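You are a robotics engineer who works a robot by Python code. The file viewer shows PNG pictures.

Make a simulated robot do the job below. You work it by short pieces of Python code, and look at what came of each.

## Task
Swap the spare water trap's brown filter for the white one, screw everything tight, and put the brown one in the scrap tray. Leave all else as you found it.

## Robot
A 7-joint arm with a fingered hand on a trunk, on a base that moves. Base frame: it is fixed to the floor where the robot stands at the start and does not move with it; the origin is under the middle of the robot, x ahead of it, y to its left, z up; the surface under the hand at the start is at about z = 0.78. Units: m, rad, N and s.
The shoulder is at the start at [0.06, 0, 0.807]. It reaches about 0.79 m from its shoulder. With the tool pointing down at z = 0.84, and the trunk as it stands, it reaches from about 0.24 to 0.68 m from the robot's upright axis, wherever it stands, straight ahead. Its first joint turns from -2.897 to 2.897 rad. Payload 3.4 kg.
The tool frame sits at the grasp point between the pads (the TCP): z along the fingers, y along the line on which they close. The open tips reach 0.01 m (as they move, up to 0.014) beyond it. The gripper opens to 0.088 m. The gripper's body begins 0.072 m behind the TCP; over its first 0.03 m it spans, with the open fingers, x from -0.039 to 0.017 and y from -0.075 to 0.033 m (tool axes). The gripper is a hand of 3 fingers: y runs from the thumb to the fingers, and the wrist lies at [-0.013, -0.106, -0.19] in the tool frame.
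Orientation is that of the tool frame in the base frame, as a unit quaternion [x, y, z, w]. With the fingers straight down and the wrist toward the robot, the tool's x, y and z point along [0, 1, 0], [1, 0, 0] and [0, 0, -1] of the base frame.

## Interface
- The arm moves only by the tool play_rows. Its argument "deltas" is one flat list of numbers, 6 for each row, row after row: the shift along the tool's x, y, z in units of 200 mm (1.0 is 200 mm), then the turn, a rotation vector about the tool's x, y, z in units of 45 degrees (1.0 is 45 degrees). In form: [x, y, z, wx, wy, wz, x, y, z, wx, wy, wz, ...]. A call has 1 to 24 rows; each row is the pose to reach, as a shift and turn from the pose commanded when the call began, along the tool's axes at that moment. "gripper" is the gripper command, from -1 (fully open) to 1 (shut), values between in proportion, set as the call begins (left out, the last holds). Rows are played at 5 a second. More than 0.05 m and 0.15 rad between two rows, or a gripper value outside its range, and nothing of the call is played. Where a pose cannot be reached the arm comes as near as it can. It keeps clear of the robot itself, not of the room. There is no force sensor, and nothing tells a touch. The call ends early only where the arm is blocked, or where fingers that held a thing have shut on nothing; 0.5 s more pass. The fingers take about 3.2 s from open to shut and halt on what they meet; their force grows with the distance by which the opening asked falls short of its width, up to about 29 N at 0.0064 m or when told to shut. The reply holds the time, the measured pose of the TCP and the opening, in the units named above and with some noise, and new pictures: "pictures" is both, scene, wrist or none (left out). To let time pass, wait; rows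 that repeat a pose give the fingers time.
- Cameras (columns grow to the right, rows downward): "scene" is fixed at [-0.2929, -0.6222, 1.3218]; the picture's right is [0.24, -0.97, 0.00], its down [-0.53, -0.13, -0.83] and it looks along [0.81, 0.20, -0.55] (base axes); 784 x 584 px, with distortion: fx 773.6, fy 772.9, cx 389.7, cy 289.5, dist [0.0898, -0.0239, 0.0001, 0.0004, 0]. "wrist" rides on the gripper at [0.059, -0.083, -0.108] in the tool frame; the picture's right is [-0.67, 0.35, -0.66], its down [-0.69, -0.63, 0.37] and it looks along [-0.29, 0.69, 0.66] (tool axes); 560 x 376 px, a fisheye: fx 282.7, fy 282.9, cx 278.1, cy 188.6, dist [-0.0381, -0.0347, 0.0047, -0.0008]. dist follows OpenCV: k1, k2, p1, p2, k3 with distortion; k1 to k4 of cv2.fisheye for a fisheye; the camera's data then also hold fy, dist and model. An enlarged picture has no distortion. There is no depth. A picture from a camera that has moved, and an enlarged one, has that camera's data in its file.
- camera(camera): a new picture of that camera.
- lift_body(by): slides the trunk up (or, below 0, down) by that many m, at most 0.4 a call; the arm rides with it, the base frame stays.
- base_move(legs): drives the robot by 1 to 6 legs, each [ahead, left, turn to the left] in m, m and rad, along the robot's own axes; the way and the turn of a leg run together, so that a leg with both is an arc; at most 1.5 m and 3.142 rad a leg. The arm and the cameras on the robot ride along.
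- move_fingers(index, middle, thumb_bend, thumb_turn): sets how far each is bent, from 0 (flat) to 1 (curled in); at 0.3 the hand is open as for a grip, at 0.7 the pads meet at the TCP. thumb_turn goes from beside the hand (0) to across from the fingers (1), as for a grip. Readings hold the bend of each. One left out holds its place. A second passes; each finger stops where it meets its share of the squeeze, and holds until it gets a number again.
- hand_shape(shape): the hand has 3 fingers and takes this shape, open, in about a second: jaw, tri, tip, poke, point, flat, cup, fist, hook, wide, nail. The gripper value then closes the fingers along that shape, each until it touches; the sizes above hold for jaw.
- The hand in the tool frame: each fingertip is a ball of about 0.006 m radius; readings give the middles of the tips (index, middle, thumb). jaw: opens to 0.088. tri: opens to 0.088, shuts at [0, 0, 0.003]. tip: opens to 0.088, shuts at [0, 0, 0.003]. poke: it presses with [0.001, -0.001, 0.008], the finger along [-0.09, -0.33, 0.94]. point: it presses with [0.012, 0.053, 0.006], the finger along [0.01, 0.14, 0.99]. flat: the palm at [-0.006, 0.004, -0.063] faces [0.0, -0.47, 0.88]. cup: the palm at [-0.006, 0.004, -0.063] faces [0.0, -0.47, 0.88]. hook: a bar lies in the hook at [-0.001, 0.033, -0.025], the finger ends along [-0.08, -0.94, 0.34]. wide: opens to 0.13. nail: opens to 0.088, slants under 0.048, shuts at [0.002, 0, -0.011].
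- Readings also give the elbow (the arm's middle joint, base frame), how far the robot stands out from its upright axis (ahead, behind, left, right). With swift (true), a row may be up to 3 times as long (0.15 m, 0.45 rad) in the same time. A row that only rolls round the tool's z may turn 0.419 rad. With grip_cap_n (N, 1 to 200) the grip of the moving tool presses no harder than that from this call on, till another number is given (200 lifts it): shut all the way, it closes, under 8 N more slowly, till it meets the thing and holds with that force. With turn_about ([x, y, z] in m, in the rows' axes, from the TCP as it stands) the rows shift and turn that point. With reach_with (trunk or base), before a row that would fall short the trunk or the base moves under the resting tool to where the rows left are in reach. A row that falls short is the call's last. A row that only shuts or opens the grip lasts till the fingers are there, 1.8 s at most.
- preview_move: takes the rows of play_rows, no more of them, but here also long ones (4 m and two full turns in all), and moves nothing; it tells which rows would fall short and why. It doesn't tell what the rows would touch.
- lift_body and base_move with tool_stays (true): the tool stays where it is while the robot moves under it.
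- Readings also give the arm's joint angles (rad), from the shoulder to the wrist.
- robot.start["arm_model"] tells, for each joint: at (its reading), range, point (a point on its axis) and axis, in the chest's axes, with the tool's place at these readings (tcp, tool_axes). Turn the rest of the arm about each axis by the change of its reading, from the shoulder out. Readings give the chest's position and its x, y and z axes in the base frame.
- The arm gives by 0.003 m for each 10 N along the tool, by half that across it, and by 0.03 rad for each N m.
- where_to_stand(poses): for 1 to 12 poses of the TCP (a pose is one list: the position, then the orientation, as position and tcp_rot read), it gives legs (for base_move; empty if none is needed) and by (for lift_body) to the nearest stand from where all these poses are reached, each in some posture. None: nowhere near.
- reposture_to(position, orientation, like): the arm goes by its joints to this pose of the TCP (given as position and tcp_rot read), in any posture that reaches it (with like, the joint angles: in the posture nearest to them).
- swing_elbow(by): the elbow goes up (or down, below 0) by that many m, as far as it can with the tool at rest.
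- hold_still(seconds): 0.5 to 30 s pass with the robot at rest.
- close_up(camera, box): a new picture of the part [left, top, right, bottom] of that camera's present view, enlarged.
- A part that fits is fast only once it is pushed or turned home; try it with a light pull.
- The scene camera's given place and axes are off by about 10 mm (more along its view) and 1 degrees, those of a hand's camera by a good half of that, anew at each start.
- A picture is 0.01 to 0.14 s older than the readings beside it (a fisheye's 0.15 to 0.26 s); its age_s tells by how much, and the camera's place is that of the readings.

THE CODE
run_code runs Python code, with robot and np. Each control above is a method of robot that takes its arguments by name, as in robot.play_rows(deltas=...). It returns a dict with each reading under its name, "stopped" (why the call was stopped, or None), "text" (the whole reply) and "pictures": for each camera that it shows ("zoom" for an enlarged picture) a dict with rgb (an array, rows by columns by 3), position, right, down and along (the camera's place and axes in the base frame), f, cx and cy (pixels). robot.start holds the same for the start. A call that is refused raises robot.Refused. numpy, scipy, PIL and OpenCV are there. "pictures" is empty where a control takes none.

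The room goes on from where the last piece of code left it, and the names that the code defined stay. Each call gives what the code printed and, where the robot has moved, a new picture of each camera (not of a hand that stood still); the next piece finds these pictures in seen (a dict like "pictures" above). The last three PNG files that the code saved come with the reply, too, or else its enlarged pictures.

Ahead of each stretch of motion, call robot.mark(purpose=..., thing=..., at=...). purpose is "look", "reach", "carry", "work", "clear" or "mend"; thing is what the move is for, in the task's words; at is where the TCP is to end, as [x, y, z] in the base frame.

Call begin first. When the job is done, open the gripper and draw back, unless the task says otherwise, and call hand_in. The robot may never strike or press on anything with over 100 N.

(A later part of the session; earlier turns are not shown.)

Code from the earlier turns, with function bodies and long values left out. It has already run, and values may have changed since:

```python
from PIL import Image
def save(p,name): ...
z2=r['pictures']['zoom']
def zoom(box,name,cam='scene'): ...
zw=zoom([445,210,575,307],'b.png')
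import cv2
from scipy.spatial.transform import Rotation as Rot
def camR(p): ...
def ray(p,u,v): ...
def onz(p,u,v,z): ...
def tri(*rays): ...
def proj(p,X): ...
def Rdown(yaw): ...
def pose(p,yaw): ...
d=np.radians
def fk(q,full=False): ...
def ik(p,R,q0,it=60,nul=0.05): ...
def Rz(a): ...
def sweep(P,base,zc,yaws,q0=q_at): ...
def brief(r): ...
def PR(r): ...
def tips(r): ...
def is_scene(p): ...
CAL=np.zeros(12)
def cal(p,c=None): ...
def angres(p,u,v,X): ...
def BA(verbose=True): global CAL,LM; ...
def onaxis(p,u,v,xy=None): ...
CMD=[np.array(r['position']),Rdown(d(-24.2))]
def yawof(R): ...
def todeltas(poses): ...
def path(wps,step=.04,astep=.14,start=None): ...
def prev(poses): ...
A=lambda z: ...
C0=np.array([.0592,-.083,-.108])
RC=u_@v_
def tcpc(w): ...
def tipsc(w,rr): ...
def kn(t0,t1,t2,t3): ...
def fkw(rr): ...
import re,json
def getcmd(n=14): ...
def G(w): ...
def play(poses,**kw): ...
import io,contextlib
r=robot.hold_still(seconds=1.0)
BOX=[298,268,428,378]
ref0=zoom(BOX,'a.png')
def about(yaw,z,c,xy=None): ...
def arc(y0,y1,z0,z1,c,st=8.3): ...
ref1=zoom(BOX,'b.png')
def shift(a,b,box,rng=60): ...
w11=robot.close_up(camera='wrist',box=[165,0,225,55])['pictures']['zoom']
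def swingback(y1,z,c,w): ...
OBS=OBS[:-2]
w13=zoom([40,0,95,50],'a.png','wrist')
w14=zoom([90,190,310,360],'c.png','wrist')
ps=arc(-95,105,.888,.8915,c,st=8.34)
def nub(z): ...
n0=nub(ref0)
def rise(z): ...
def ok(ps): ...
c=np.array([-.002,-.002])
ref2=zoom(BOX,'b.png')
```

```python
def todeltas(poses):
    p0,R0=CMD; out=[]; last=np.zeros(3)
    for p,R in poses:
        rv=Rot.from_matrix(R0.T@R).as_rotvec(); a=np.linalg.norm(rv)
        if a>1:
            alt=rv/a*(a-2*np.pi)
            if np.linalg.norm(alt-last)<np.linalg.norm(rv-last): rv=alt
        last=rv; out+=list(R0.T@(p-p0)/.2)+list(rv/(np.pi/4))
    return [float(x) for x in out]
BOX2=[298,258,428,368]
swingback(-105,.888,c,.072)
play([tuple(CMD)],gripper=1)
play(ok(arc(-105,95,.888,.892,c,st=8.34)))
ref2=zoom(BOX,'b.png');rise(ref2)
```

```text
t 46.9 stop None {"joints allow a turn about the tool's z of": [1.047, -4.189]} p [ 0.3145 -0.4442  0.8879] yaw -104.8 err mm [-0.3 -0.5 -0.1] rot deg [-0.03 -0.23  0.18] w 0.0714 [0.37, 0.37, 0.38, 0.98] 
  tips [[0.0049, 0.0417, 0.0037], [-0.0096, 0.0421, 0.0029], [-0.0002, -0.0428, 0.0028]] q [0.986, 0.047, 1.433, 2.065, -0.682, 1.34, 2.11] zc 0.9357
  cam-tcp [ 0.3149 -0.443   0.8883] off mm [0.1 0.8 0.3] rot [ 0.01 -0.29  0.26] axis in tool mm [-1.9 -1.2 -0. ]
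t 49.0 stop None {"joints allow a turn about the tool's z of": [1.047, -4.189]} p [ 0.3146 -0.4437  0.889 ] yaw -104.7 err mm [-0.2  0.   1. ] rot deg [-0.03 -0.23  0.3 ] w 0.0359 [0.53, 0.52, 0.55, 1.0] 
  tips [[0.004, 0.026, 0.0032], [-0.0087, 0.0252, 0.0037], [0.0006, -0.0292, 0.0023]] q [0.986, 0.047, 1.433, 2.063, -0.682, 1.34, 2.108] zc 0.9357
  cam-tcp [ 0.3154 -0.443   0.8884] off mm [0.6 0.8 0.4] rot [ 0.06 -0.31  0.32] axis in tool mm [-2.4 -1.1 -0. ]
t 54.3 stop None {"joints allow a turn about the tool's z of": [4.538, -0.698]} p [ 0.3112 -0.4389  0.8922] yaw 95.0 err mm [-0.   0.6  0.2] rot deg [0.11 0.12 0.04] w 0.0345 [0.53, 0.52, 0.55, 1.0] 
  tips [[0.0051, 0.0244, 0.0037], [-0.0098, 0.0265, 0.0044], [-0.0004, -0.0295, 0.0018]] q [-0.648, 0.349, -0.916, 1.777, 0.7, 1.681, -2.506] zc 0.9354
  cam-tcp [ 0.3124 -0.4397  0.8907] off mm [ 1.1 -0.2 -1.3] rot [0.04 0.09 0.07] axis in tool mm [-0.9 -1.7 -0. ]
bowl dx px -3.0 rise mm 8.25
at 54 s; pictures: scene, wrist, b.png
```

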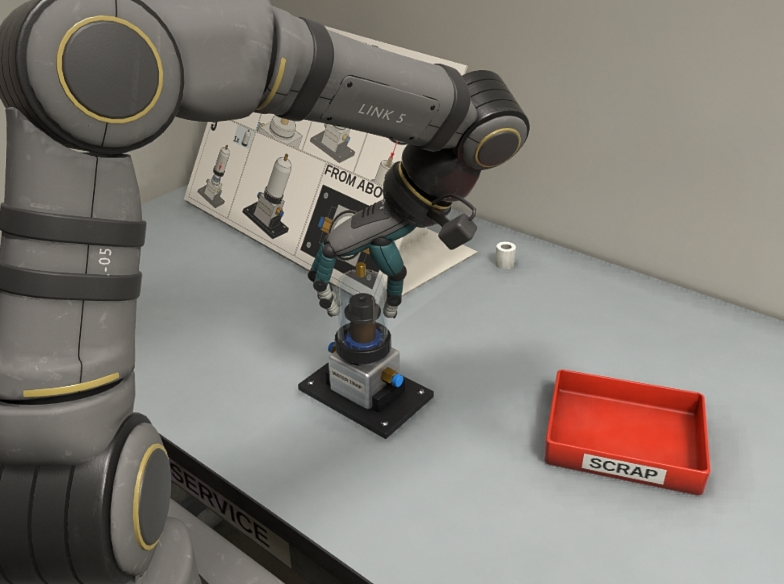

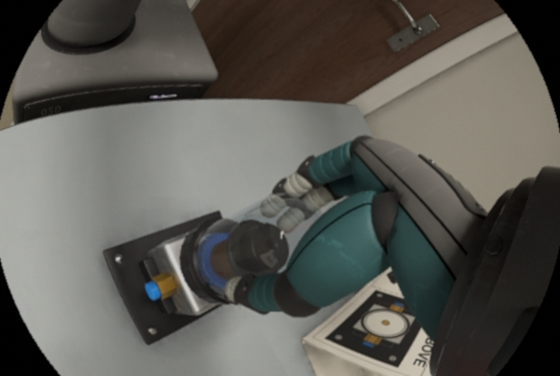

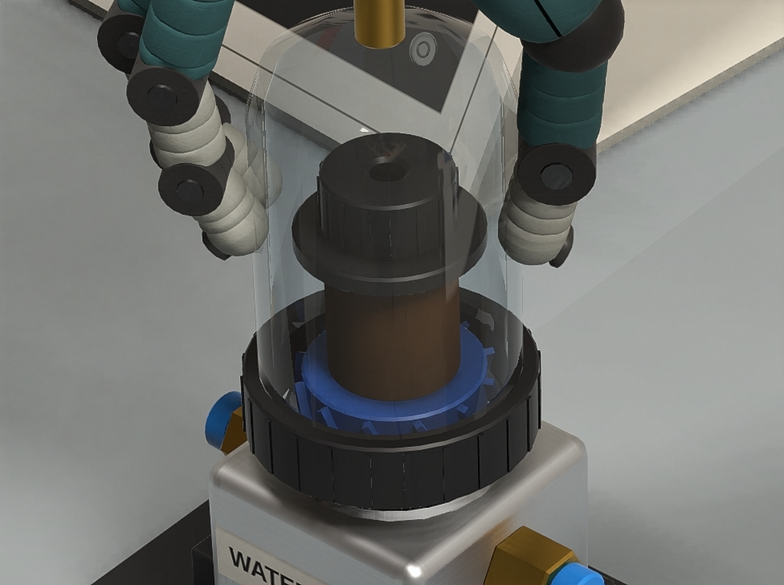

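```python
OBS+=[('white',w13,307,381),('sFL',w14,270,352),('cFL',w14,258,397),('cBR',w14,387,77),('sBR',w14,384,99),('nut',w14,498,148)]
BA()
print(onaxis(z2,456,567,LM['cFR'][:2]),onaxis(z2,187,414,LM['cFL'][:2]),onaxis(z2,603,433,LM['cBR'][:2]),onaxis(zw,361,328,LM['white'][:2]))
def overlay(z,circles,name,scale=1):
    im=np.ascontiguousarray(np.asarray(z['rgb']).astype(np.uint8)); 
    if scale!=1: im=cv2.resize(im,None,fx=scale,fy=scale,interpolation=cv2.INTER_CUBIC)
    t=np.linspace(0,2*np.pi,60,endpoint=False)
    for cc in circles:
        C,rad=cc[:2]; R=cc[2] if len(cc)>2 else np.eye(3)
        P=proj(cal(z),np.array(C)+rad*np.c_[np.cos(t),np.sin(t),0*t]@R.T)
        for u,v in (P+.5)*scale-.5: cv2.circle(im,(int(round(u*16)),int(round(v*16))),16,(0,255,0),-1,cv2.LINE_AA,4)
    Image.fromarray(im).save(name)
overlay(ref0,[(A(.8355),.0283),(A(.849),.0283),(A(.9002),.0125),(A(.8885),.018),(A(.885),.018),(A(.857),.0127)],'a.png',1.6)
```

```text
[ 0.0025 -0.0046  0.0115  0.0015 -0.0046  0.0076  0.0049 -0.0027 -0.002  -0.0064  0.0077 -0.0018] 
 [0.0015 0.0015 0.0014 0.0023 0.0021 0.0019 0.0006 0.0006 0.0007 0.0019 0.0015 0.0009]
[0.6 0.6 0.4 0.4 0.1 0.3 0.4 0.3 0.5 0.4 0.6 0.3 1.3 1.6 0.7 0.7 0.7 0.5 0.4 0.5 0.3 0.2 0.  0.  0.  0.  0.1 0.1 0.7 0.1 0.5 0.9 0.1 0.2 0.5 0.3 0.
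 0.  0.4 0.5 0.7 0.7 1.  0.3 0.3 0.7 0.2 0.3 1.2 0.4 0.9 0.5 0.9 0.9 0.2 0.6 0.7 1.4 0.3 0.4 0.7 0.5 0.3 1.2 0.3]
BL [ 0.6694 -0.057   0.791 ] [0.0085 0.0035 0.0046]
TL [ 0.7977 -0.1319  1.0466] [0.0067 0.0021 0.002 ]
TR [ 0.5886 -0.4899  1.0463] [0.0032 0.0014 0.0015]
cBR [ 0.3239 -0.5118  0.7898] [0.0005 0.0004 0.0009]
cFL [ 0.3032 -0.3707  0.788 ] [0.0005 0.0005 0.0009]
cFR [ 0.2543 -0.4785  0.7877] [0.0008 0.0005 0.001 ]
capR [ 0.299  -0.4804  0.818 ] [0.0028 0.0007 0.0027]
foot [ 0.6171 -0.513   0.7899] [0.0116 0.0011 0.0073]
nub [ 0.3137 -0.4413  0.9321] [0.0008 0.0006 0.0008]
nut [ 0.3135 -0.4413  0.9001] [0.0005 0.0004 0.0007]
sBR [ 0.3198 -0.4991  0.7911] [0.0005 0.0004 0.0009]
sFL [ 0.3076 -0.3832  0.7902] [0.0005 0.0005 0.0009]
sFR [ 0.2657 -0.4742  0.7902] [0.0008 0.0005 0.001 ]
white [ 0.604  -0.5513  0.8102] [0.0014 0.0008 0.0014]
[ 0.2543 -0.4785  0.7804] [ 0.3031 -0.3706  0.7816] [ 0.324  -0.512   0.7842] [ 0.6039 -0.5511  0.7829]
at 54 s; pictures: a.png
```

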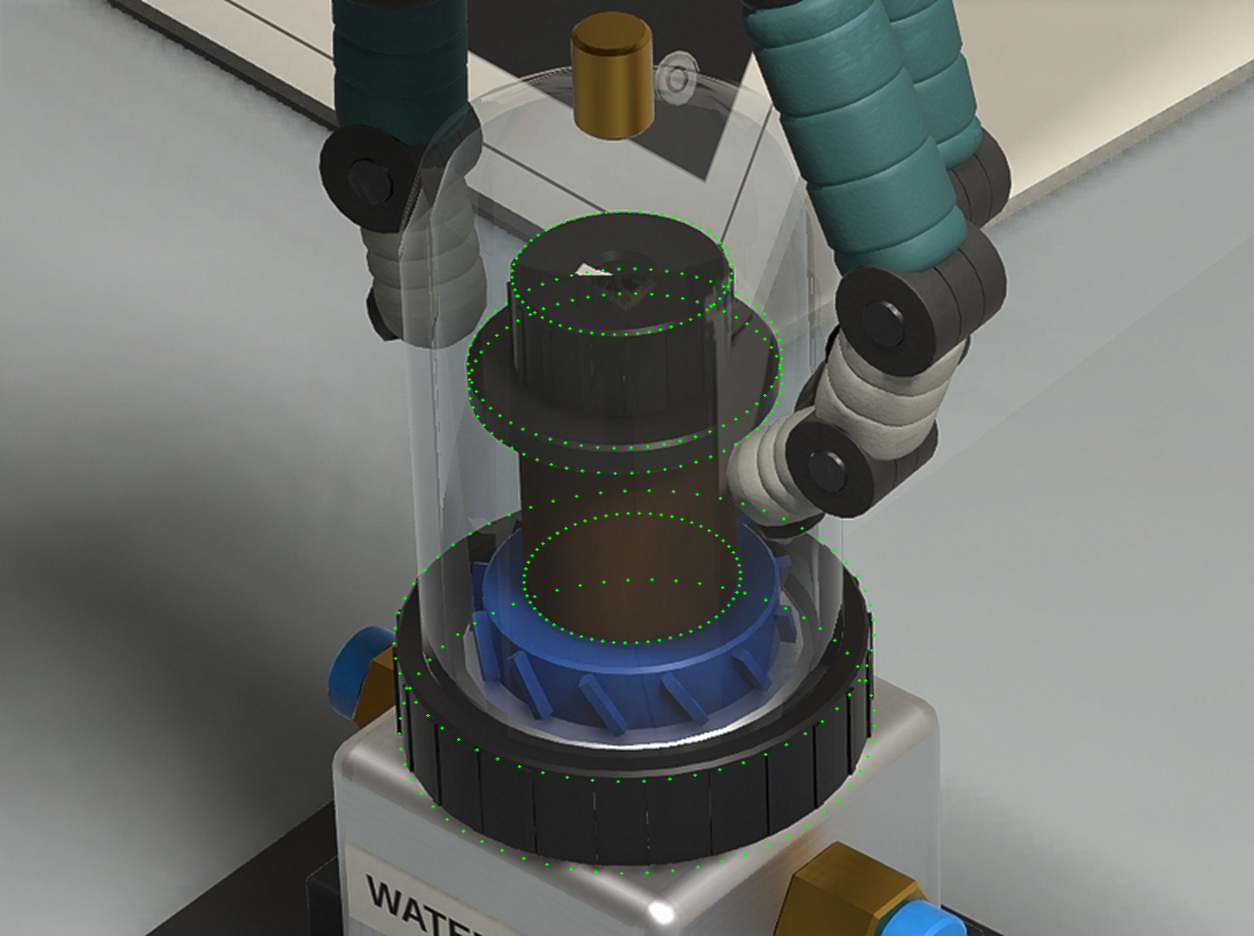

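```python
ZT=.782
def curve(pts,yaws,rad=.03,step=.03,ast=8.2,s0=None,s1=None):
    """rounded polyline from the commanded pose; yaws per point; s0/s1: slower step at start/end"""
    P=[np.r_[CMD[0],yawof(CMD[1])]]+[np.r_[p,y] for p,y in zip(pts,yaws)]
    D=[P[0]]
    for i in range(1,len(P)):
        if i<len(P)-1:
            a,b_=P[i-1]-P[i],P[i+1]-P[i]; la,lb=np.linalg.norm(a[:3]),np.linalg.norm(b_[:3])
            s=P[i]+a*min(rad/la,.5); e=P[i]+b_*min(rad/lb,.5)
            D+=list(np.linspace(D[-1],s,200)[1:])+[(1-t)**2*s+2*t*(1-t)*P[i]+t*t*e for t in np.linspace(0,1,60)[1:]]
        else: D+=list(np.linspace(D[-1],P[i],200)[1:])
    D=np.array(D); dl=np.linalg.norm(np.diff(D[:,:3],axis=0),axis=1); L=np.cumsum(dl)
    st=np.full(len(dl),step)
    if s0: st=np.minimum(st,s0+.35*L)
    if s1: st=np.minimum(st,s1+.35*(L[-1]-L))
    T=np.r_[0,np.cumsum(np.maximum(dl/st,np.abs(np.diff(D[:,3]))/ast))]; n=int(np.ceil(T[-1]))
    Q=np.array([np.interp(np.linspace(0,T[-1],n+1)[1:],T,D[:,k]) for k in range(4)]).T
    return [(q[:3],Rdown(d(q[3]))) for q in Q]
def go(ps,**kw):
    for i in range(0,len(ps),24):
        part=ps[i:i+24]; assert len(ok(part))==len(part),'short'
        rr=play(part,**kw); kw.pop('gripper',None)
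        assert rr['stopped'] is None and not any('short' in k for k in rr),rr['text']
    return rr
BOWL=np.array([.35,-.315]); p0=CMD[0].copy(); bowl_off_pose=(p0.copy(),95)
ps=curve([[p0[0],p0[1],.978],np.r_[BOWL,.965],np.r_[BOWL,.8292]],[85,15,-5],rad=.022,step=.04,s0=.012,s1=.006)
print(len(ps)); print(np.array([np.r_[p,yawof(R)] for p,R in ps]))
robot.mark(purpose='carry',thing="the water trap's bowl, set aside on the bench",at=[.35,-.315,.829])
go(ps)
s6=zoom([215,240,375,380],'a.png');w15=zoom([150,150,340,340],'c.png','wrist')
```

```text
19
[[ 0.3112 -0.4395  0.9057 93.4056]
 [ 0.3112 -0.4395  0.9249 91.1766]
 [ 0.3112 -0.4395  0.9517 88.0604]
 [ 0.3136 -0.432   0.9737 81.1904]
 [ 0.3177 -0.4187  0.9758 73.34  ]
 [ 0.322  -0.4048  0.9744 65.4896]
 [ 0.3264 -0.3908  0.9729 57.6392]
 [ 0.3307 -0.3769  0.9715 49.7888]
 [ 0.3351 -0.3629  0.97   41.9384]
 [ 0.3394 -0.3489  0.9685 34.0879]
 [ 0.3438 -0.335   0.9671 26.2375]
 [ 0.3478 -0.322   0.9619 18.3871]
 [ 0.35   -0.315   0.9377 10.9745]
 [ 0.35   -0.315   0.9024  5.7774]
 [ 0.35   -0.315   0.8767  2.002 ]
 [ 0.35   -0.315   0.8584 -0.6984]
 [ 0.35   -0.315   0.8453 -2.63  ]
 [ 0.35   -0.315   0.8359 -4.0115]
 [ 0.35   -0.315   0.8292 -5.    ]]
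t 58.5 stop None {"joints allow a turn about the tool's z of": [0.0, 0.0]} p [ 0.3509 -0.3136  0.831 ] yaw -4.6 err mm [0.9 1.4 1.8] rot deg [-0.1  -0.4   0.38] w 0.034 [0.55, 0.52, 0.55, 1.0] 
  tips [[0.0042, 0.0231, 0.003], [-0.0085, 0.0262, 0.0028], [0.0014, -0.0283, 0.0023]] q [-0.223, -0.197, 0.278, 2.478, -0.236, 0.215, 0.384] zc 0.9352
  cam-tcp [ 0.3507 -0.313   0.8307] off mm [0.7 2.  1.5] rot [-0.07 -0.18  0.46] axis in tool mm [-130.8  -27.     0. ]
at 58 s; pictures: scene, wrist, a.png, c.png
```

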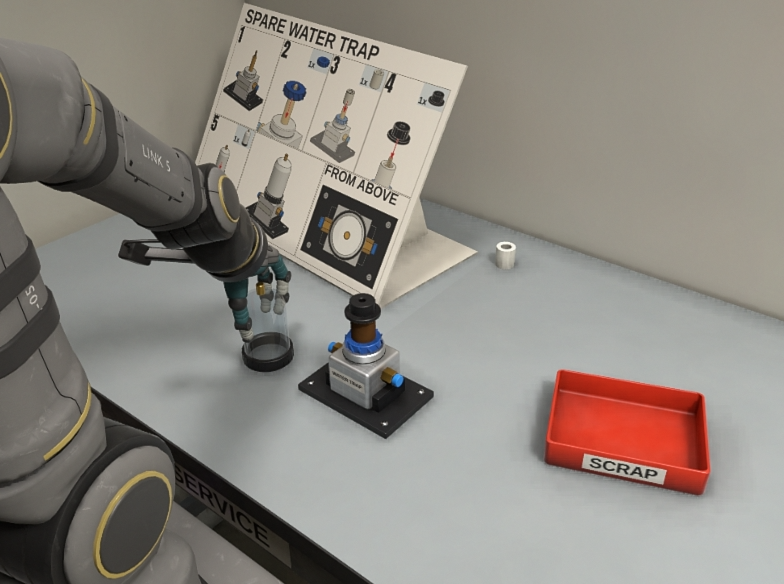

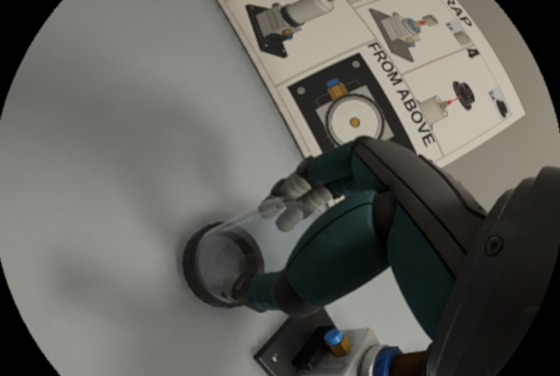

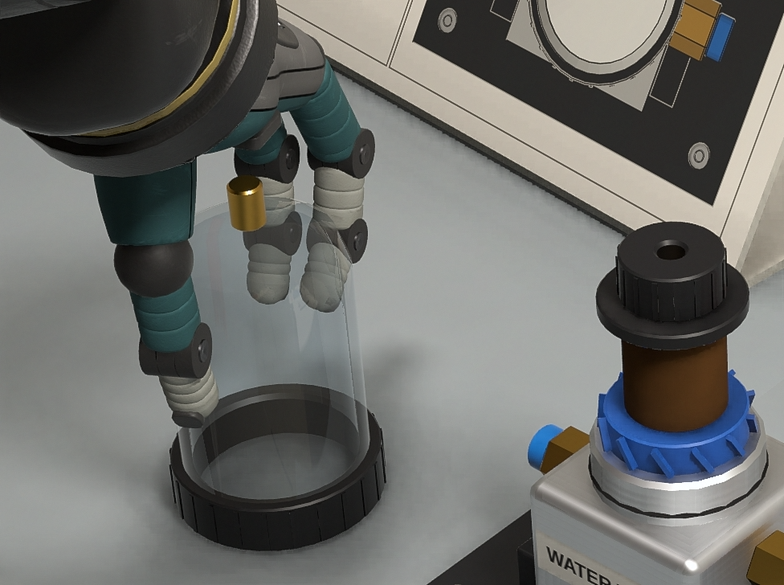

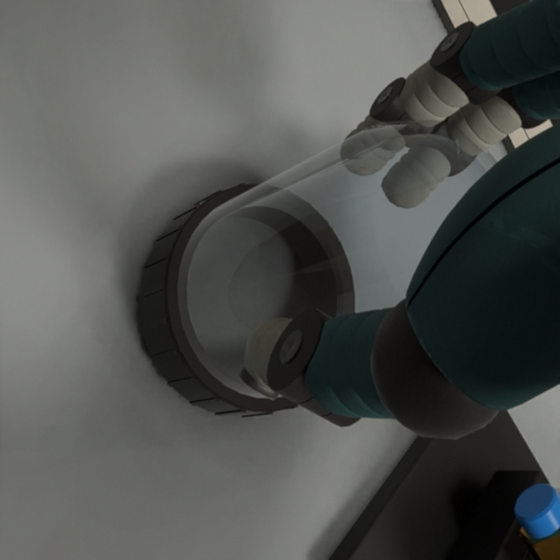

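```python
pb=onz(cal(s6),277,447,ZT+.0135); print(pb, onz(cal(s6),245,187,ZT+.096))
print(tri(ray(cal(s6),277,447),ray(cal(w15),261,296)))
cs=[(np.r_[pb[:2],ZT],.028),(np.r_[pb[:2],ZT+.0135],.028),(np.r_[pb[:2],ZT+.096],.0045)]
overlay(s6,cs,'a.png',1.3);overlay(w15,cs,'b.png',1.3)
```

```text
[ 0.3476 -0.3195  0.7955] [ 0.3475 -0.3194  0.878 ]
(array([ 0.3478, -0.3181,  0.7935]), [np.float64(0.0016478868096695889), np.float64(0.0016478868096695516)])
at 58 s; pictures: a.png, b.png
```

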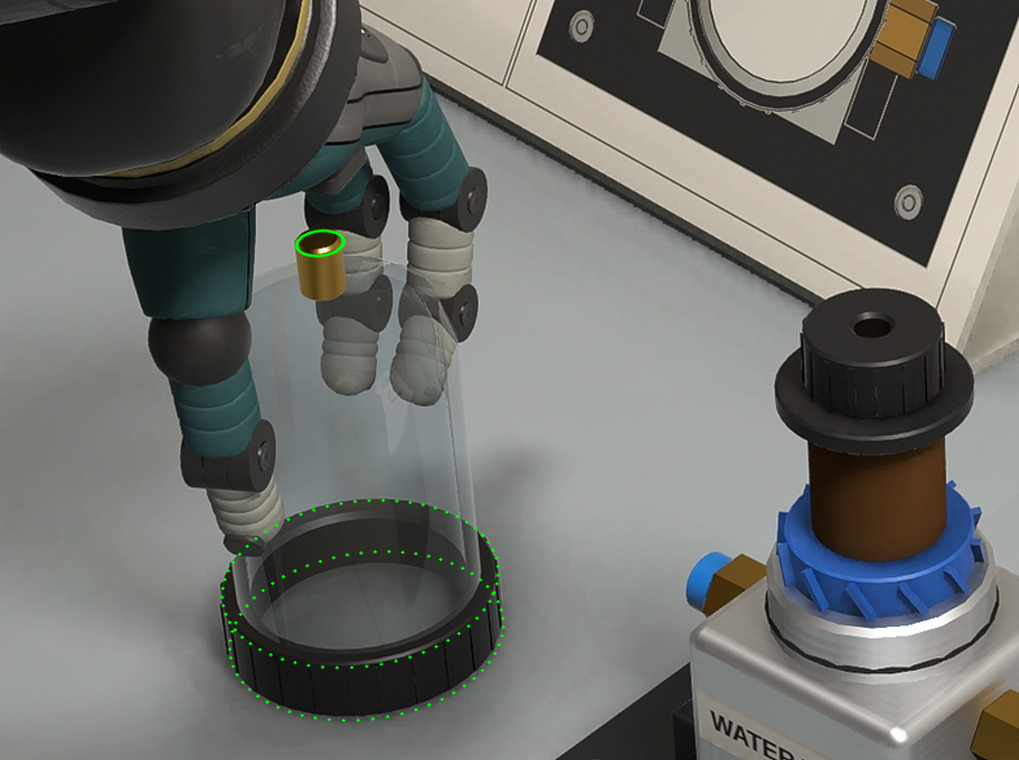

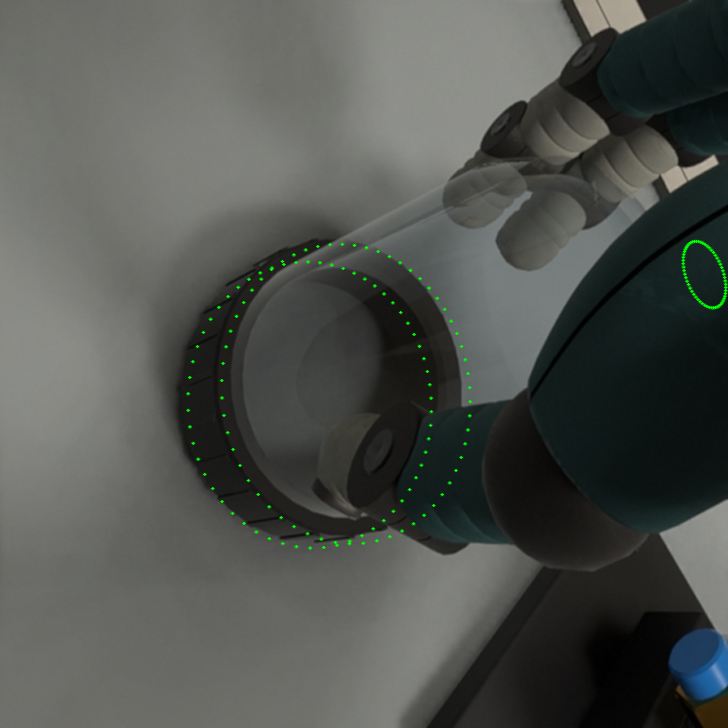

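```python
print(proj(cal(s6),tipsc(w15,r)),proj(cal(s6),tips(r)))
bowl_down=(CMD[0].copy(),-5)
robot.mark(purpose='clear',thing="the water trap's bowl",at=[.35,-.315,.92])
play([tuple(CMD)],gripper=G(.072))
s7=zoom([215,240,375,380],'a.png');print(proj(cal(s7),tipsc(r['pictures']['wrist'],r)),proj(cal(s7),tips(r)))
print(shift(s6,s7,(225,170,270,235)),shift(s6,s7,(200,490,370,560)))
w15=zoom([150,150,400,376],'c.png','wrist');overlay(w15,cs+[(LM['sFL'],.003),(LM['cFL'],.0005)],'c.png',1.5)
```

```text
[[271.0511 287.7235]
 [319.0958 289.083 ]
 [190.8691 397.3642]] [[273.4054 286.4229]
 [321.441  287.7764]
 [193.1542 396.615 ]]
t 59.8 stop None {"joints allow a turn about the tool's z of": [0.0, 0.0]} p [ 0.3506 -0.3129  0.8293] yaw -4.6 err mm [0.6 2.1 0.1] rot deg [-0.17 -0.15  0.38] w 0.0726 [0.38, 0.37, 0.37, 0.98] 
  tips [[0.0047, 0.0418, 0.0032], [-0.0105, 0.0422, 0.0035], [0.0002, -0.0431, 0.0016]] q [-0.222, -0.195, 0.279, 2.482, -0.239, 0.213, 0.384] zc 0.936
  cam-tcp [ 0.3508 -0.3129  0.8294] off mm [0.8 2.1 0.2] rot [-0.1  -0.11  0.44] axis in tool mm [-131.   -27.1    0.1]
[[300.3299 254.5276]
 [351.8334 264.2533]
 [167.7488 433.4804]] [[300.24   255.0967]
 [351.7254 264.803 ]
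 [167.3055 434.3157]]
(-0.78, 0.45, 0.65) (-0.26, 0.04, 1.0)
at 60 s; pictures: scene, wrist, a.png, c.png
```

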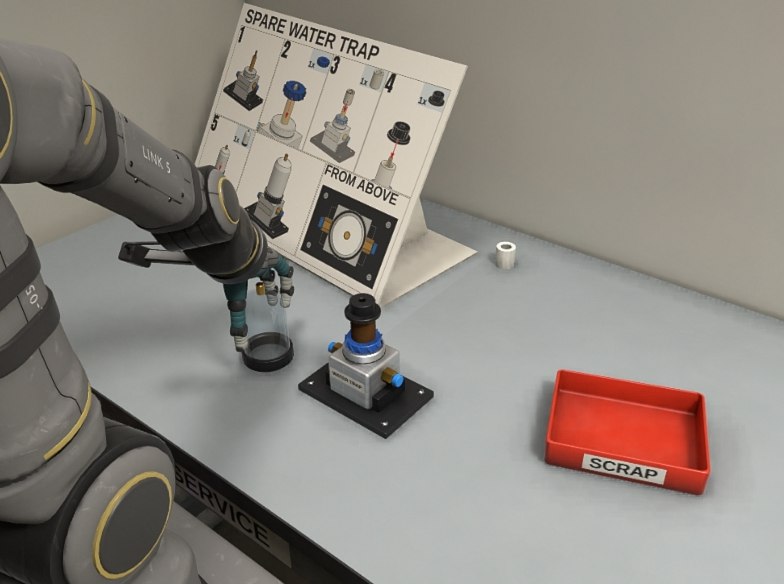

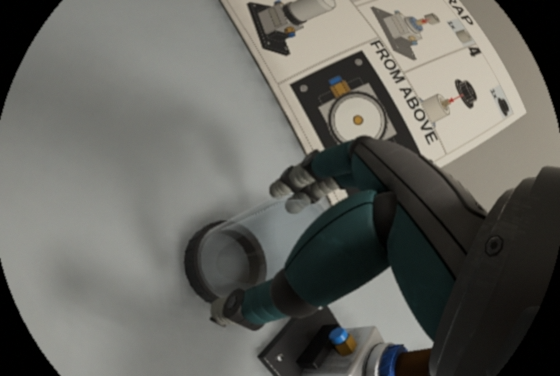

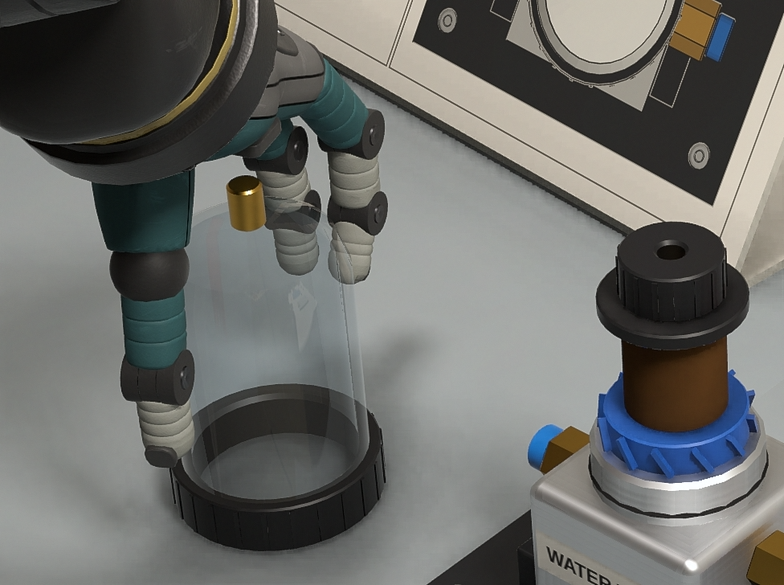

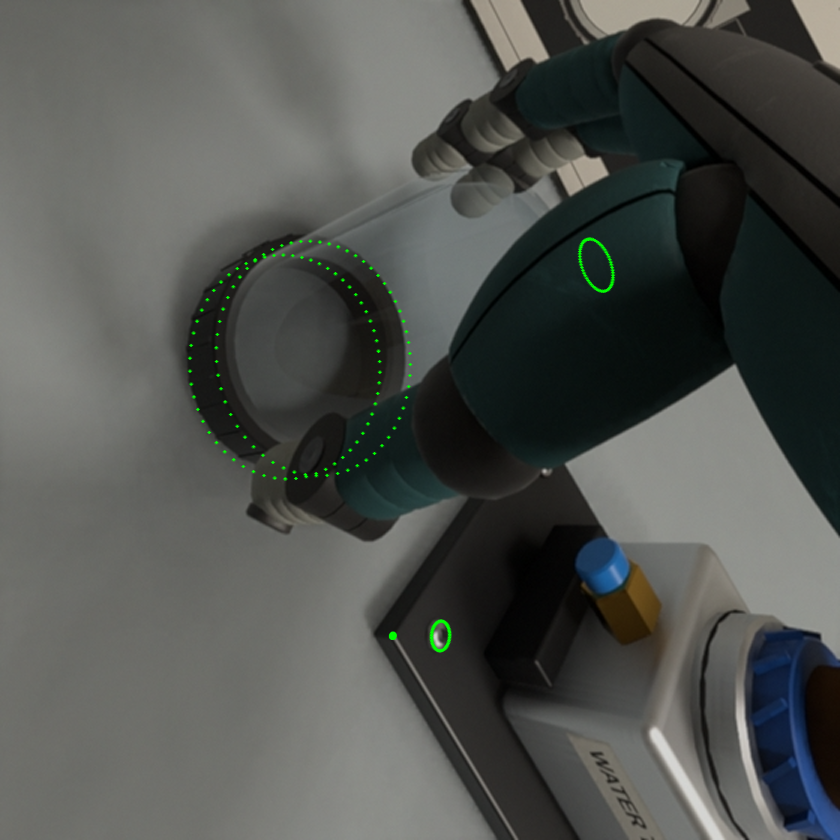

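```python
ZT=.781; BOWL=onz(cal(s6),277,447,ZT+.0135)[:2]; print(BOWL)
cn=np.array([-.0012,-.0005]); pn,Rn=about(-105,.8992,cn); pn=pn-[.0005,.0005,0]
p0=CMD[0].copy()
robot.mark(purpose='reach',thing="the black nut over the filter",at=list(map(float,pn)))
go(curve([[p0[0],p0[1],.925],pn+[0,0,.04]],[-25,-95],rad=.03,step=.04,s0=.02))
go(curve([pn],[-105],step=.012,s1=.006),gripper=G(.05))
refn=zoom(BOX,'a.png');w16=zoom([190,150,340,320],'c.png','wrist')
```

```text
[ 0.3488 -0.319 ]
t 62.7 stop None {"joints allow a turn about the tool's z of": [1.396, -4.189]} p [ 0.3135 -0.444   0.9401] yaw -94.9 err mm [-0.4 -1.4  0.9] rot deg [ 0.22 -0.24  0.07] w 0.0726 [0.38, 0.37, 0.37, 0.98] 
  tips [[0.0047, 0.0418, 0.0032], [-0.0105, 0.0422, 0.0035], [0.0002, -0.0431, 0.0016]] q [0.312, -0.164, 0.682, 2.03, -0.562, 1.3, 1.768] zc 0.9363
  cam-tcp [ 0.3142 -0.4421  0.9406] off mm [0.3 0.5 1.4] rot [ 0.27 -0.26  0.08] axis in tool mm [-0.9 -0.7  0. ]
t 64.0 stop None {"joints allow a turn about the tool's z of": [1.222, -5.061]} p [ 0.3136 -0.4444  0.8974] yaw -104.8 err mm [-0.3 -1.8 -1.8] rot deg [-0.04 -0.34  0.18] w 0.0482 [0.48, 0.47, 0.48, 1.0] 
  tips [[0.0054, 0.0298, 0.0043], [-0.0105, 0.0308, 0.0036], [0.0004, -0.029, 0.0031]] q [0.311, -0.016, 0.73, 2.051, -0.632, 1.337, 2.049] zc 0.9363
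  cam-tcp [ 0.3143 -0.4439  0.8981] off mm [ 0.3 -1.3 -1.1] rot [-0.05 -0.3   0.32] axis in tool mm [-1.5 -2.3 -0. ]
at 64 s; pictures: scene, wrist, a.png, c.png
```

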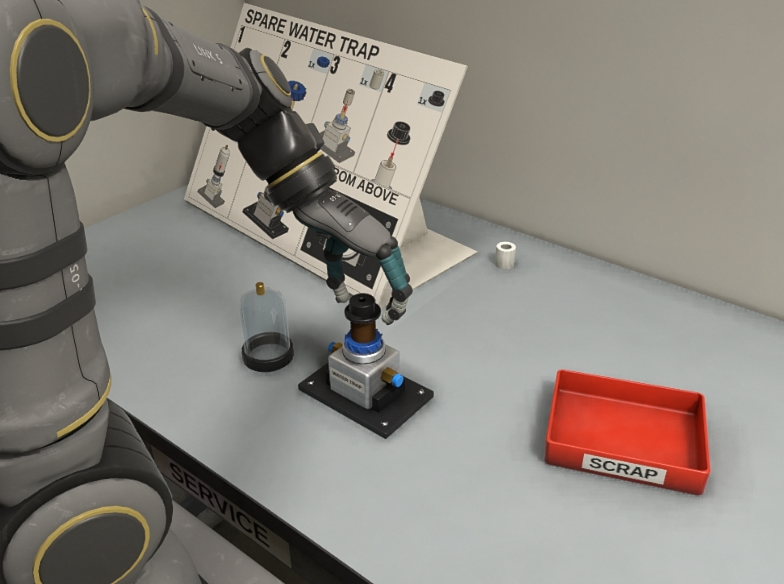

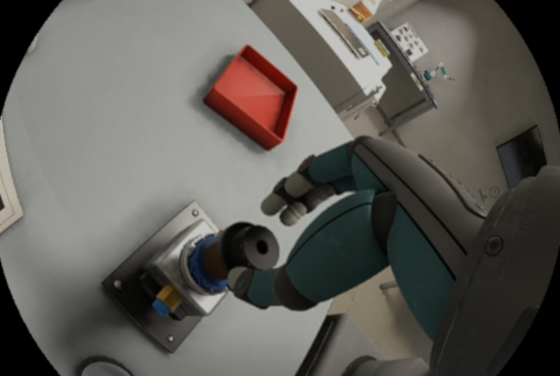

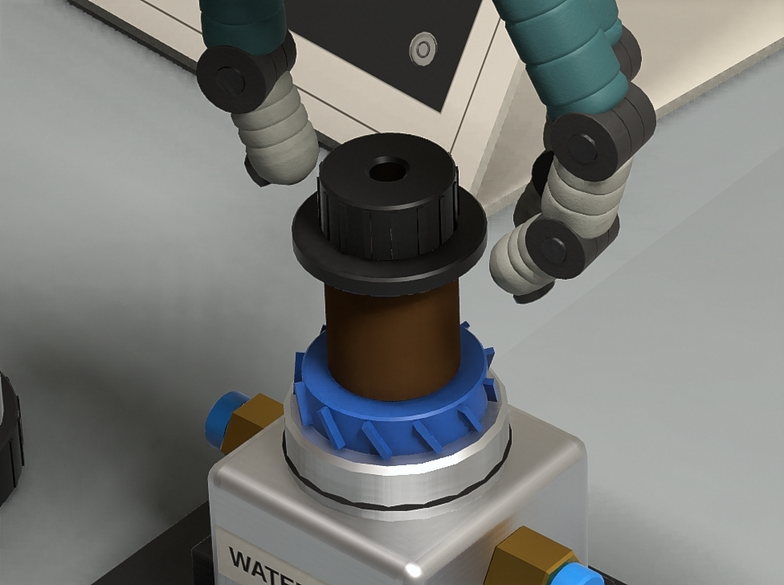

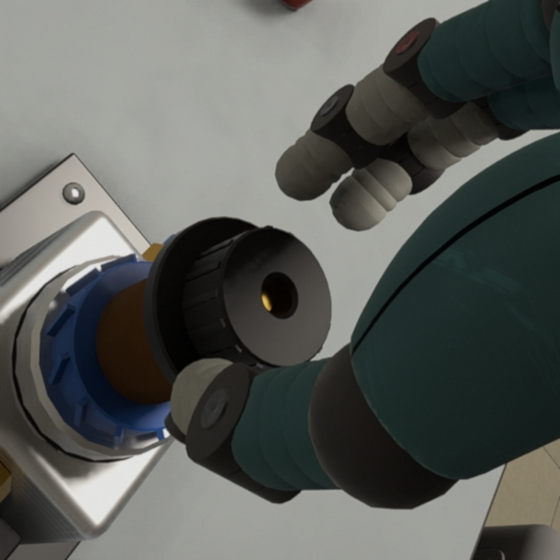

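```python
def toolcam(w):
    # calibrated wrist picture, expressed in the tool frame
    q=dict(w); q['position']=C0+RC@CAL[6:9]; R2=RC@cv2.Rodrigues(CAL[9:12])[0]; q['right'],q['down'],q['along']=R2.T; return q
print(onz(toolcam(w16),279,295,-.0024))
pn,Rn=about(-105,.9005,cn); pn=pn+[0,.0008,0]
play([(pn,Rn)],gripper=G(.042))
play([tuple(CMD)],gripper=1)
refn=zoom(BOX,'a.png');w17=zoom([190,150,340,320],'c.png','wrist')
```

```text
[ 0.0003 -0.0031 -0.0024]
t 64.8 stop None {"joints allow a turn about the tool's z of": [1.222, -5.061]} p [ 0.3134 -0.4421  0.9001] yaw -104.8 err mm [-1.  -0.8 -0.4] rot deg [-0.04 -0.34  0.18] w 0.0404 [0.52, 0.51, 0.51, 1.0] 
  tips [[0.005, 0.0262, 0.0026], [-0.0098, 0.0265, 0.0037], [0.0001, -0.0272, 0.002]] q [0.307, -0.017, 0.731, 2.046, -0.628, 1.346, 2.049] zc 0.9363
  cam-tcp [ 0.3135 -0.4415  0.8998] off mm [-0.9 -0.3 -0.7] rot [-0.02 -0.28  0.19] axis in tool mm [-0.1 -0.2 -0. ]
t 66.7 stop None {"joints allow a turn about the tool's z of": [1.222, -5.061]} p [ 0.315  -0.4411  0.9002] yaw -104.7 err mm [ 0.6  0.2 -0.3] rot deg [-0.04 -0.34  0.3 ] w 0.0128 [0.65, 0.64, 0.61, 1.0] 
  tips [[0.0066, 0.0118, 0.0027], [-0.0116, 0.0118, 0.0035], [0.0, -0.0146, 0.0021]] q [0.307, -0.016, 0.733, 2.044, -0.63, 1.344, 2.051] zc 0.9363
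  cam-tcp [ 0.3165 -0.4415  0.8997] off mm [ 2.  -0.2 -0.8] rot [-0.04 -0.35  0.41] axis in tool mm [-3.   0.6 -0. ]
at 67 s; pictures: scene, wrist, a.png, c.png
```

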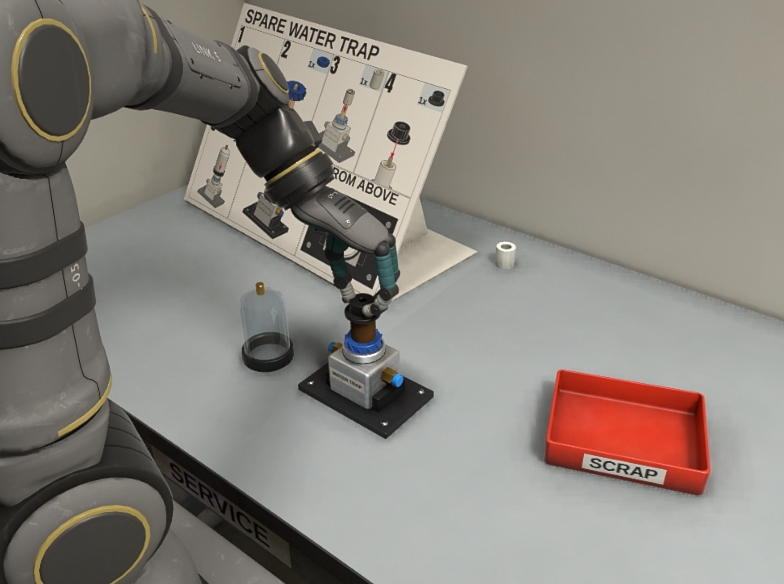

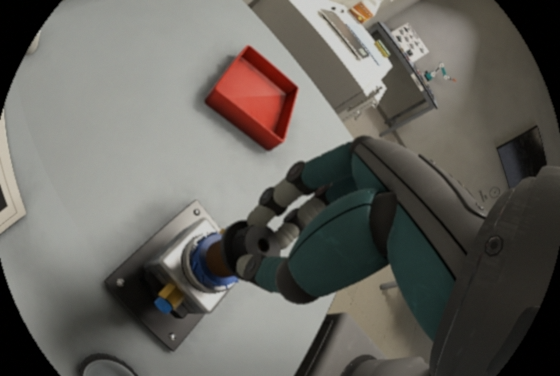

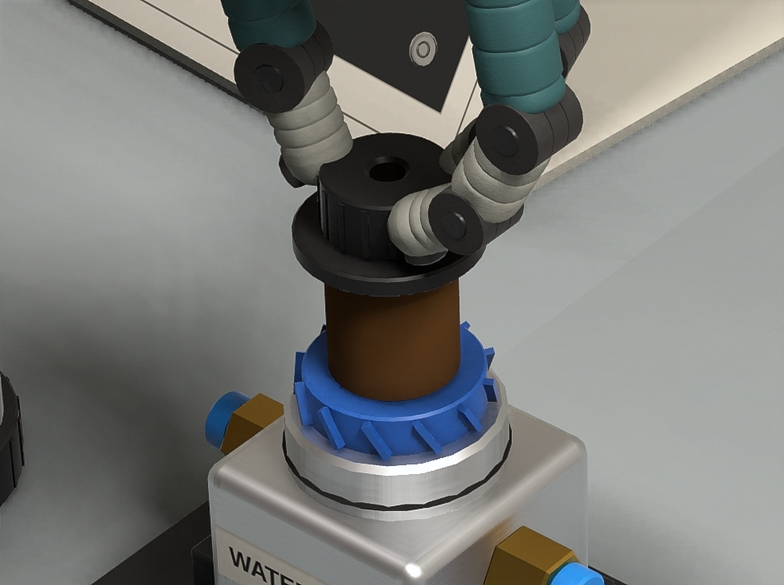

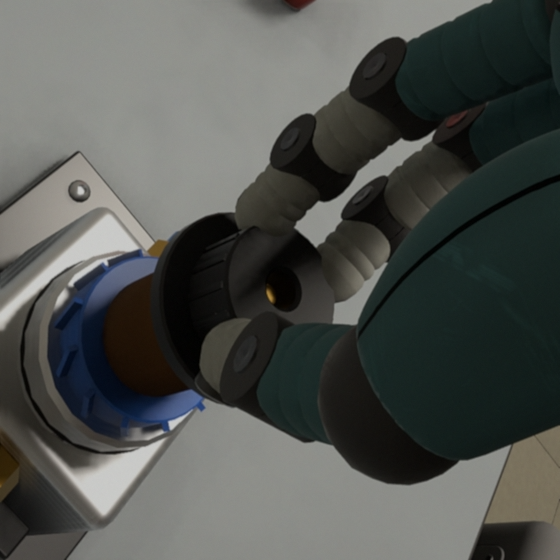

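```python
cn=np.array([-.0015,0.])
robot.mark(purpose='work',thing="unscrew the black nut",at=list(map(float,A(.901))))
play(ok(arc(-105,95,.9003,.9012,cn,st=8.34)))
ref2=zoom(BOX,'b.png');w18=zoom([190,150,340,320],'c.png','wrist')
def nutrise(z):
    def edge(z):
        im=np.asarray(z['rgb']).astype(float)[215:340,375:410].mean(1); f=(im[:,0]-im[:,2])/(im.sum(1)+10); th=f[-15:].mean()*.5
        i=np.where(f<th)[0].max(); return i+(th-f[i])/(f[i+1]-f[i])
    v=(edge(refn)-edge(z))/4.4; print('nut rise mm %.2f'%v); return v
nutrise(ref2);print(shift(refn,ref2,(285,240,380,300),20))
```

```text
t 72.1 stop None {"joints allow a turn about the tool's z of": [4.712, -1.571]} p [ 0.3112 -0.4412  0.9006] yaw 95.2 err mm [-0.7  0.2 -0.6] rot deg [-0.11 -0.12  0.16] w 0.0128 [0.64, 0.65, 0.61, 1.0] 
  tips [[0.005, 0.0127, 0.0029], [-0.0116, 0.0118, 0.0035], [0.0007, -0.0155, 0.0022]] q [-1.937, -0.653, -1.733, 1.758, -0.026, 1.468, -1.848] zc 0.9363
  cam-tcp [ 0.3118 -0.4412  0.8993] off mm [-0.1  0.2 -1.9] rot [-0.16 -0.06  0.18] axis in tool mm [-1.6 -0.3  0. ]
nut rise mm 0.72
(3.1, 2.63, 0.79)
at 72 s; pictures: scene, wrist, b.png, c.png
```

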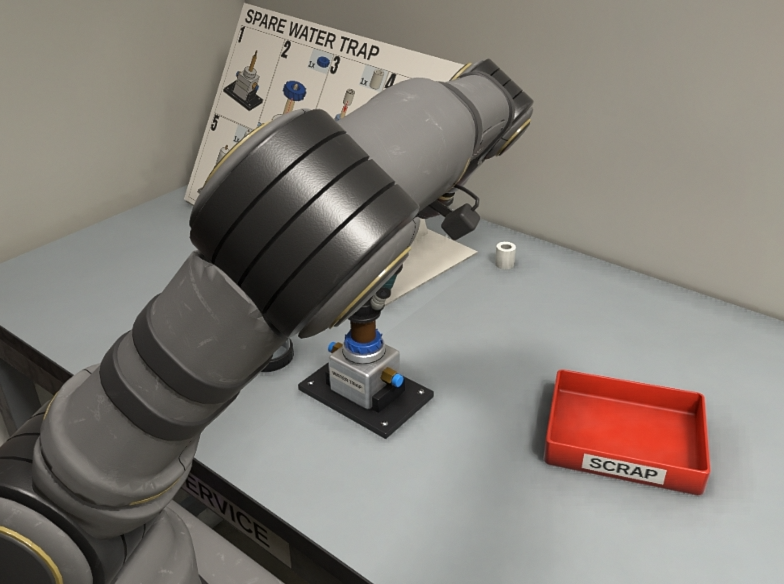

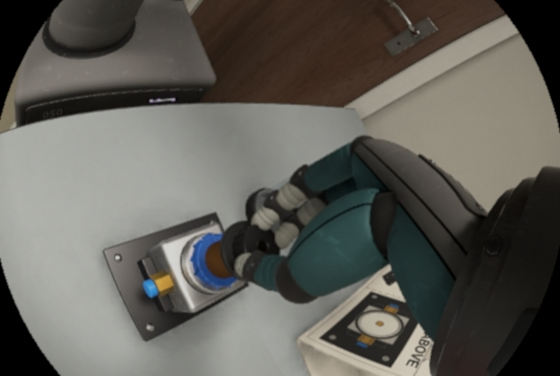

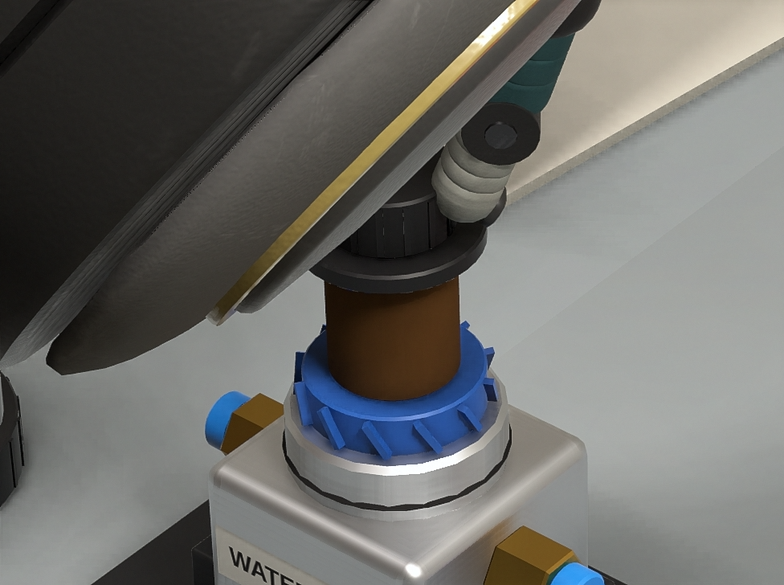

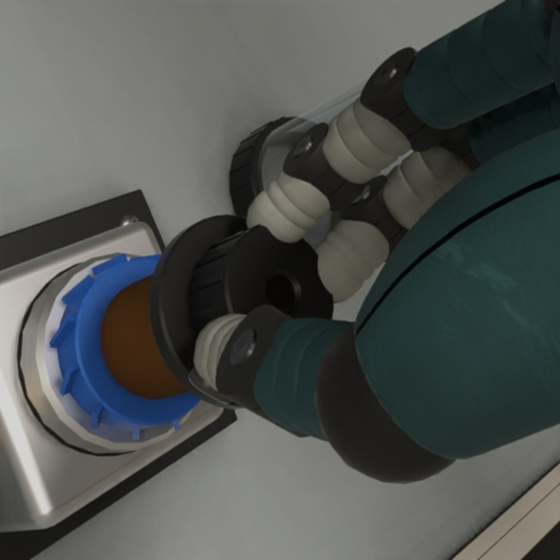

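```python
print(r['elbow'])
swingback(-105,.9003,cn,.044);print(r['elbow'])
play([tuple(CMD)],gripper=1)
ref1=zoom(BOX,'a.png');nutrise(ref1)
play(ok(arc(-105,95,.9003,.903,cn,st=8.34)));print(r['elbow'])
ref2=zoom(BOX,'b.png');w18=zoom([190,150,340,320],'c.png','wrist')
try: nutrise(ref2)
except Exception as e: print(e)
```

```text
[0.0265, -0.5005, 1.1398]
t 76.1 stop None {"joints allow a turn about the tool's z of": [1.222, -2.793]} p [ 0.3153 -0.4416  0.8985] yaw -104.8 err mm [ 0.5  0.1 -1.8] rot deg [-0.01 -0.11  0.18] w 0.0438 [0.49, 0.5, 0.5, 1.0] 
  tips [[0.0046, 0.0275, 0.0039], [-0.0096, 0.0284, 0.0031], [-0.0007, -0.0295, 0.002]] q [0.461, -0.007, 0.89, 2.037, -0.632, 1.353, 2.056] zc 0.9363
  cam-tcp [ 0.3153 -0.4404  0.8984] off mm [ 0.4  1.3 -1.9] rot [ 0.08 -0.16  0.13] axis in tool mm [-1.6  1.4 -0. ]
[0.0368, -0.3329, 1.1976]
t 78.1 stop None {"joints allow a turn about the tool's z of": [1.222, -2.793]} p [ 0.3168 -0.4414  0.8993] yaw -104.8 err mm [ 2.   0.3 -1. ] rot deg [-0.01 -0.11  0.18] w 0.0147 [0.7, 0.62, 0.61, 1.0] 
  tips [[0.0121, 0.0064, 0.0014], [-0.011, 0.0154, 0.0031], [-0.0006, -0.0142, 0.002]] q [0.457, -0.003, 0.89, 2.033, -0.634, 1.354, 2.058] zc 0.9356
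  cam-tcp [ 0.3167 -0.4397  0.8988] off mm [ 1.8  1.9 -1.5] rot [ 0.03 -0.12  0.26] axis in tool mm [-2.8  2.3 -0. ]
nut rise mm 0.72
t 80.8 stop stopped in row 9: the held thing left the tool; the commanded pose is now the measured one {"joints allow a turn about the tool's z of": [2.443, -3.84], 'stopped in row 9': 'the held thing left the tool; the commanded pose is now the measured one'} p [ 0.3181 -0.4459  0.9011] yaw -34.8 err mm [ 6.2 -4.5 -1.9] rot deg [   0.46   -0.7  -129.82] w 0.0023 [0.65, 0.7, 0.75, 0.99] 
  tips [[0.0049, 0.0097, 0.0036], [-0.0076, 0.0064, 0.0031], [0.0071, 0.007, -0.0038]] q [0.047, -0.417, 0.187, 2.41, -0.253, 0.527, 0.511] zc 0.9359
  cam-tcp [ 0.3181 -0.4453  0.9015] off mm [ 6.2 -3.9 -1.5] rot [   0.5    -0.61 -129.88] axis in tool mm [ 0.6 -6.2 -0.1]
[-0.058, -0.3006, 1.1885]
nut rise mm 0.73
at 81 s; pictures: scene, wrist, a.png, b.png, c.png
```

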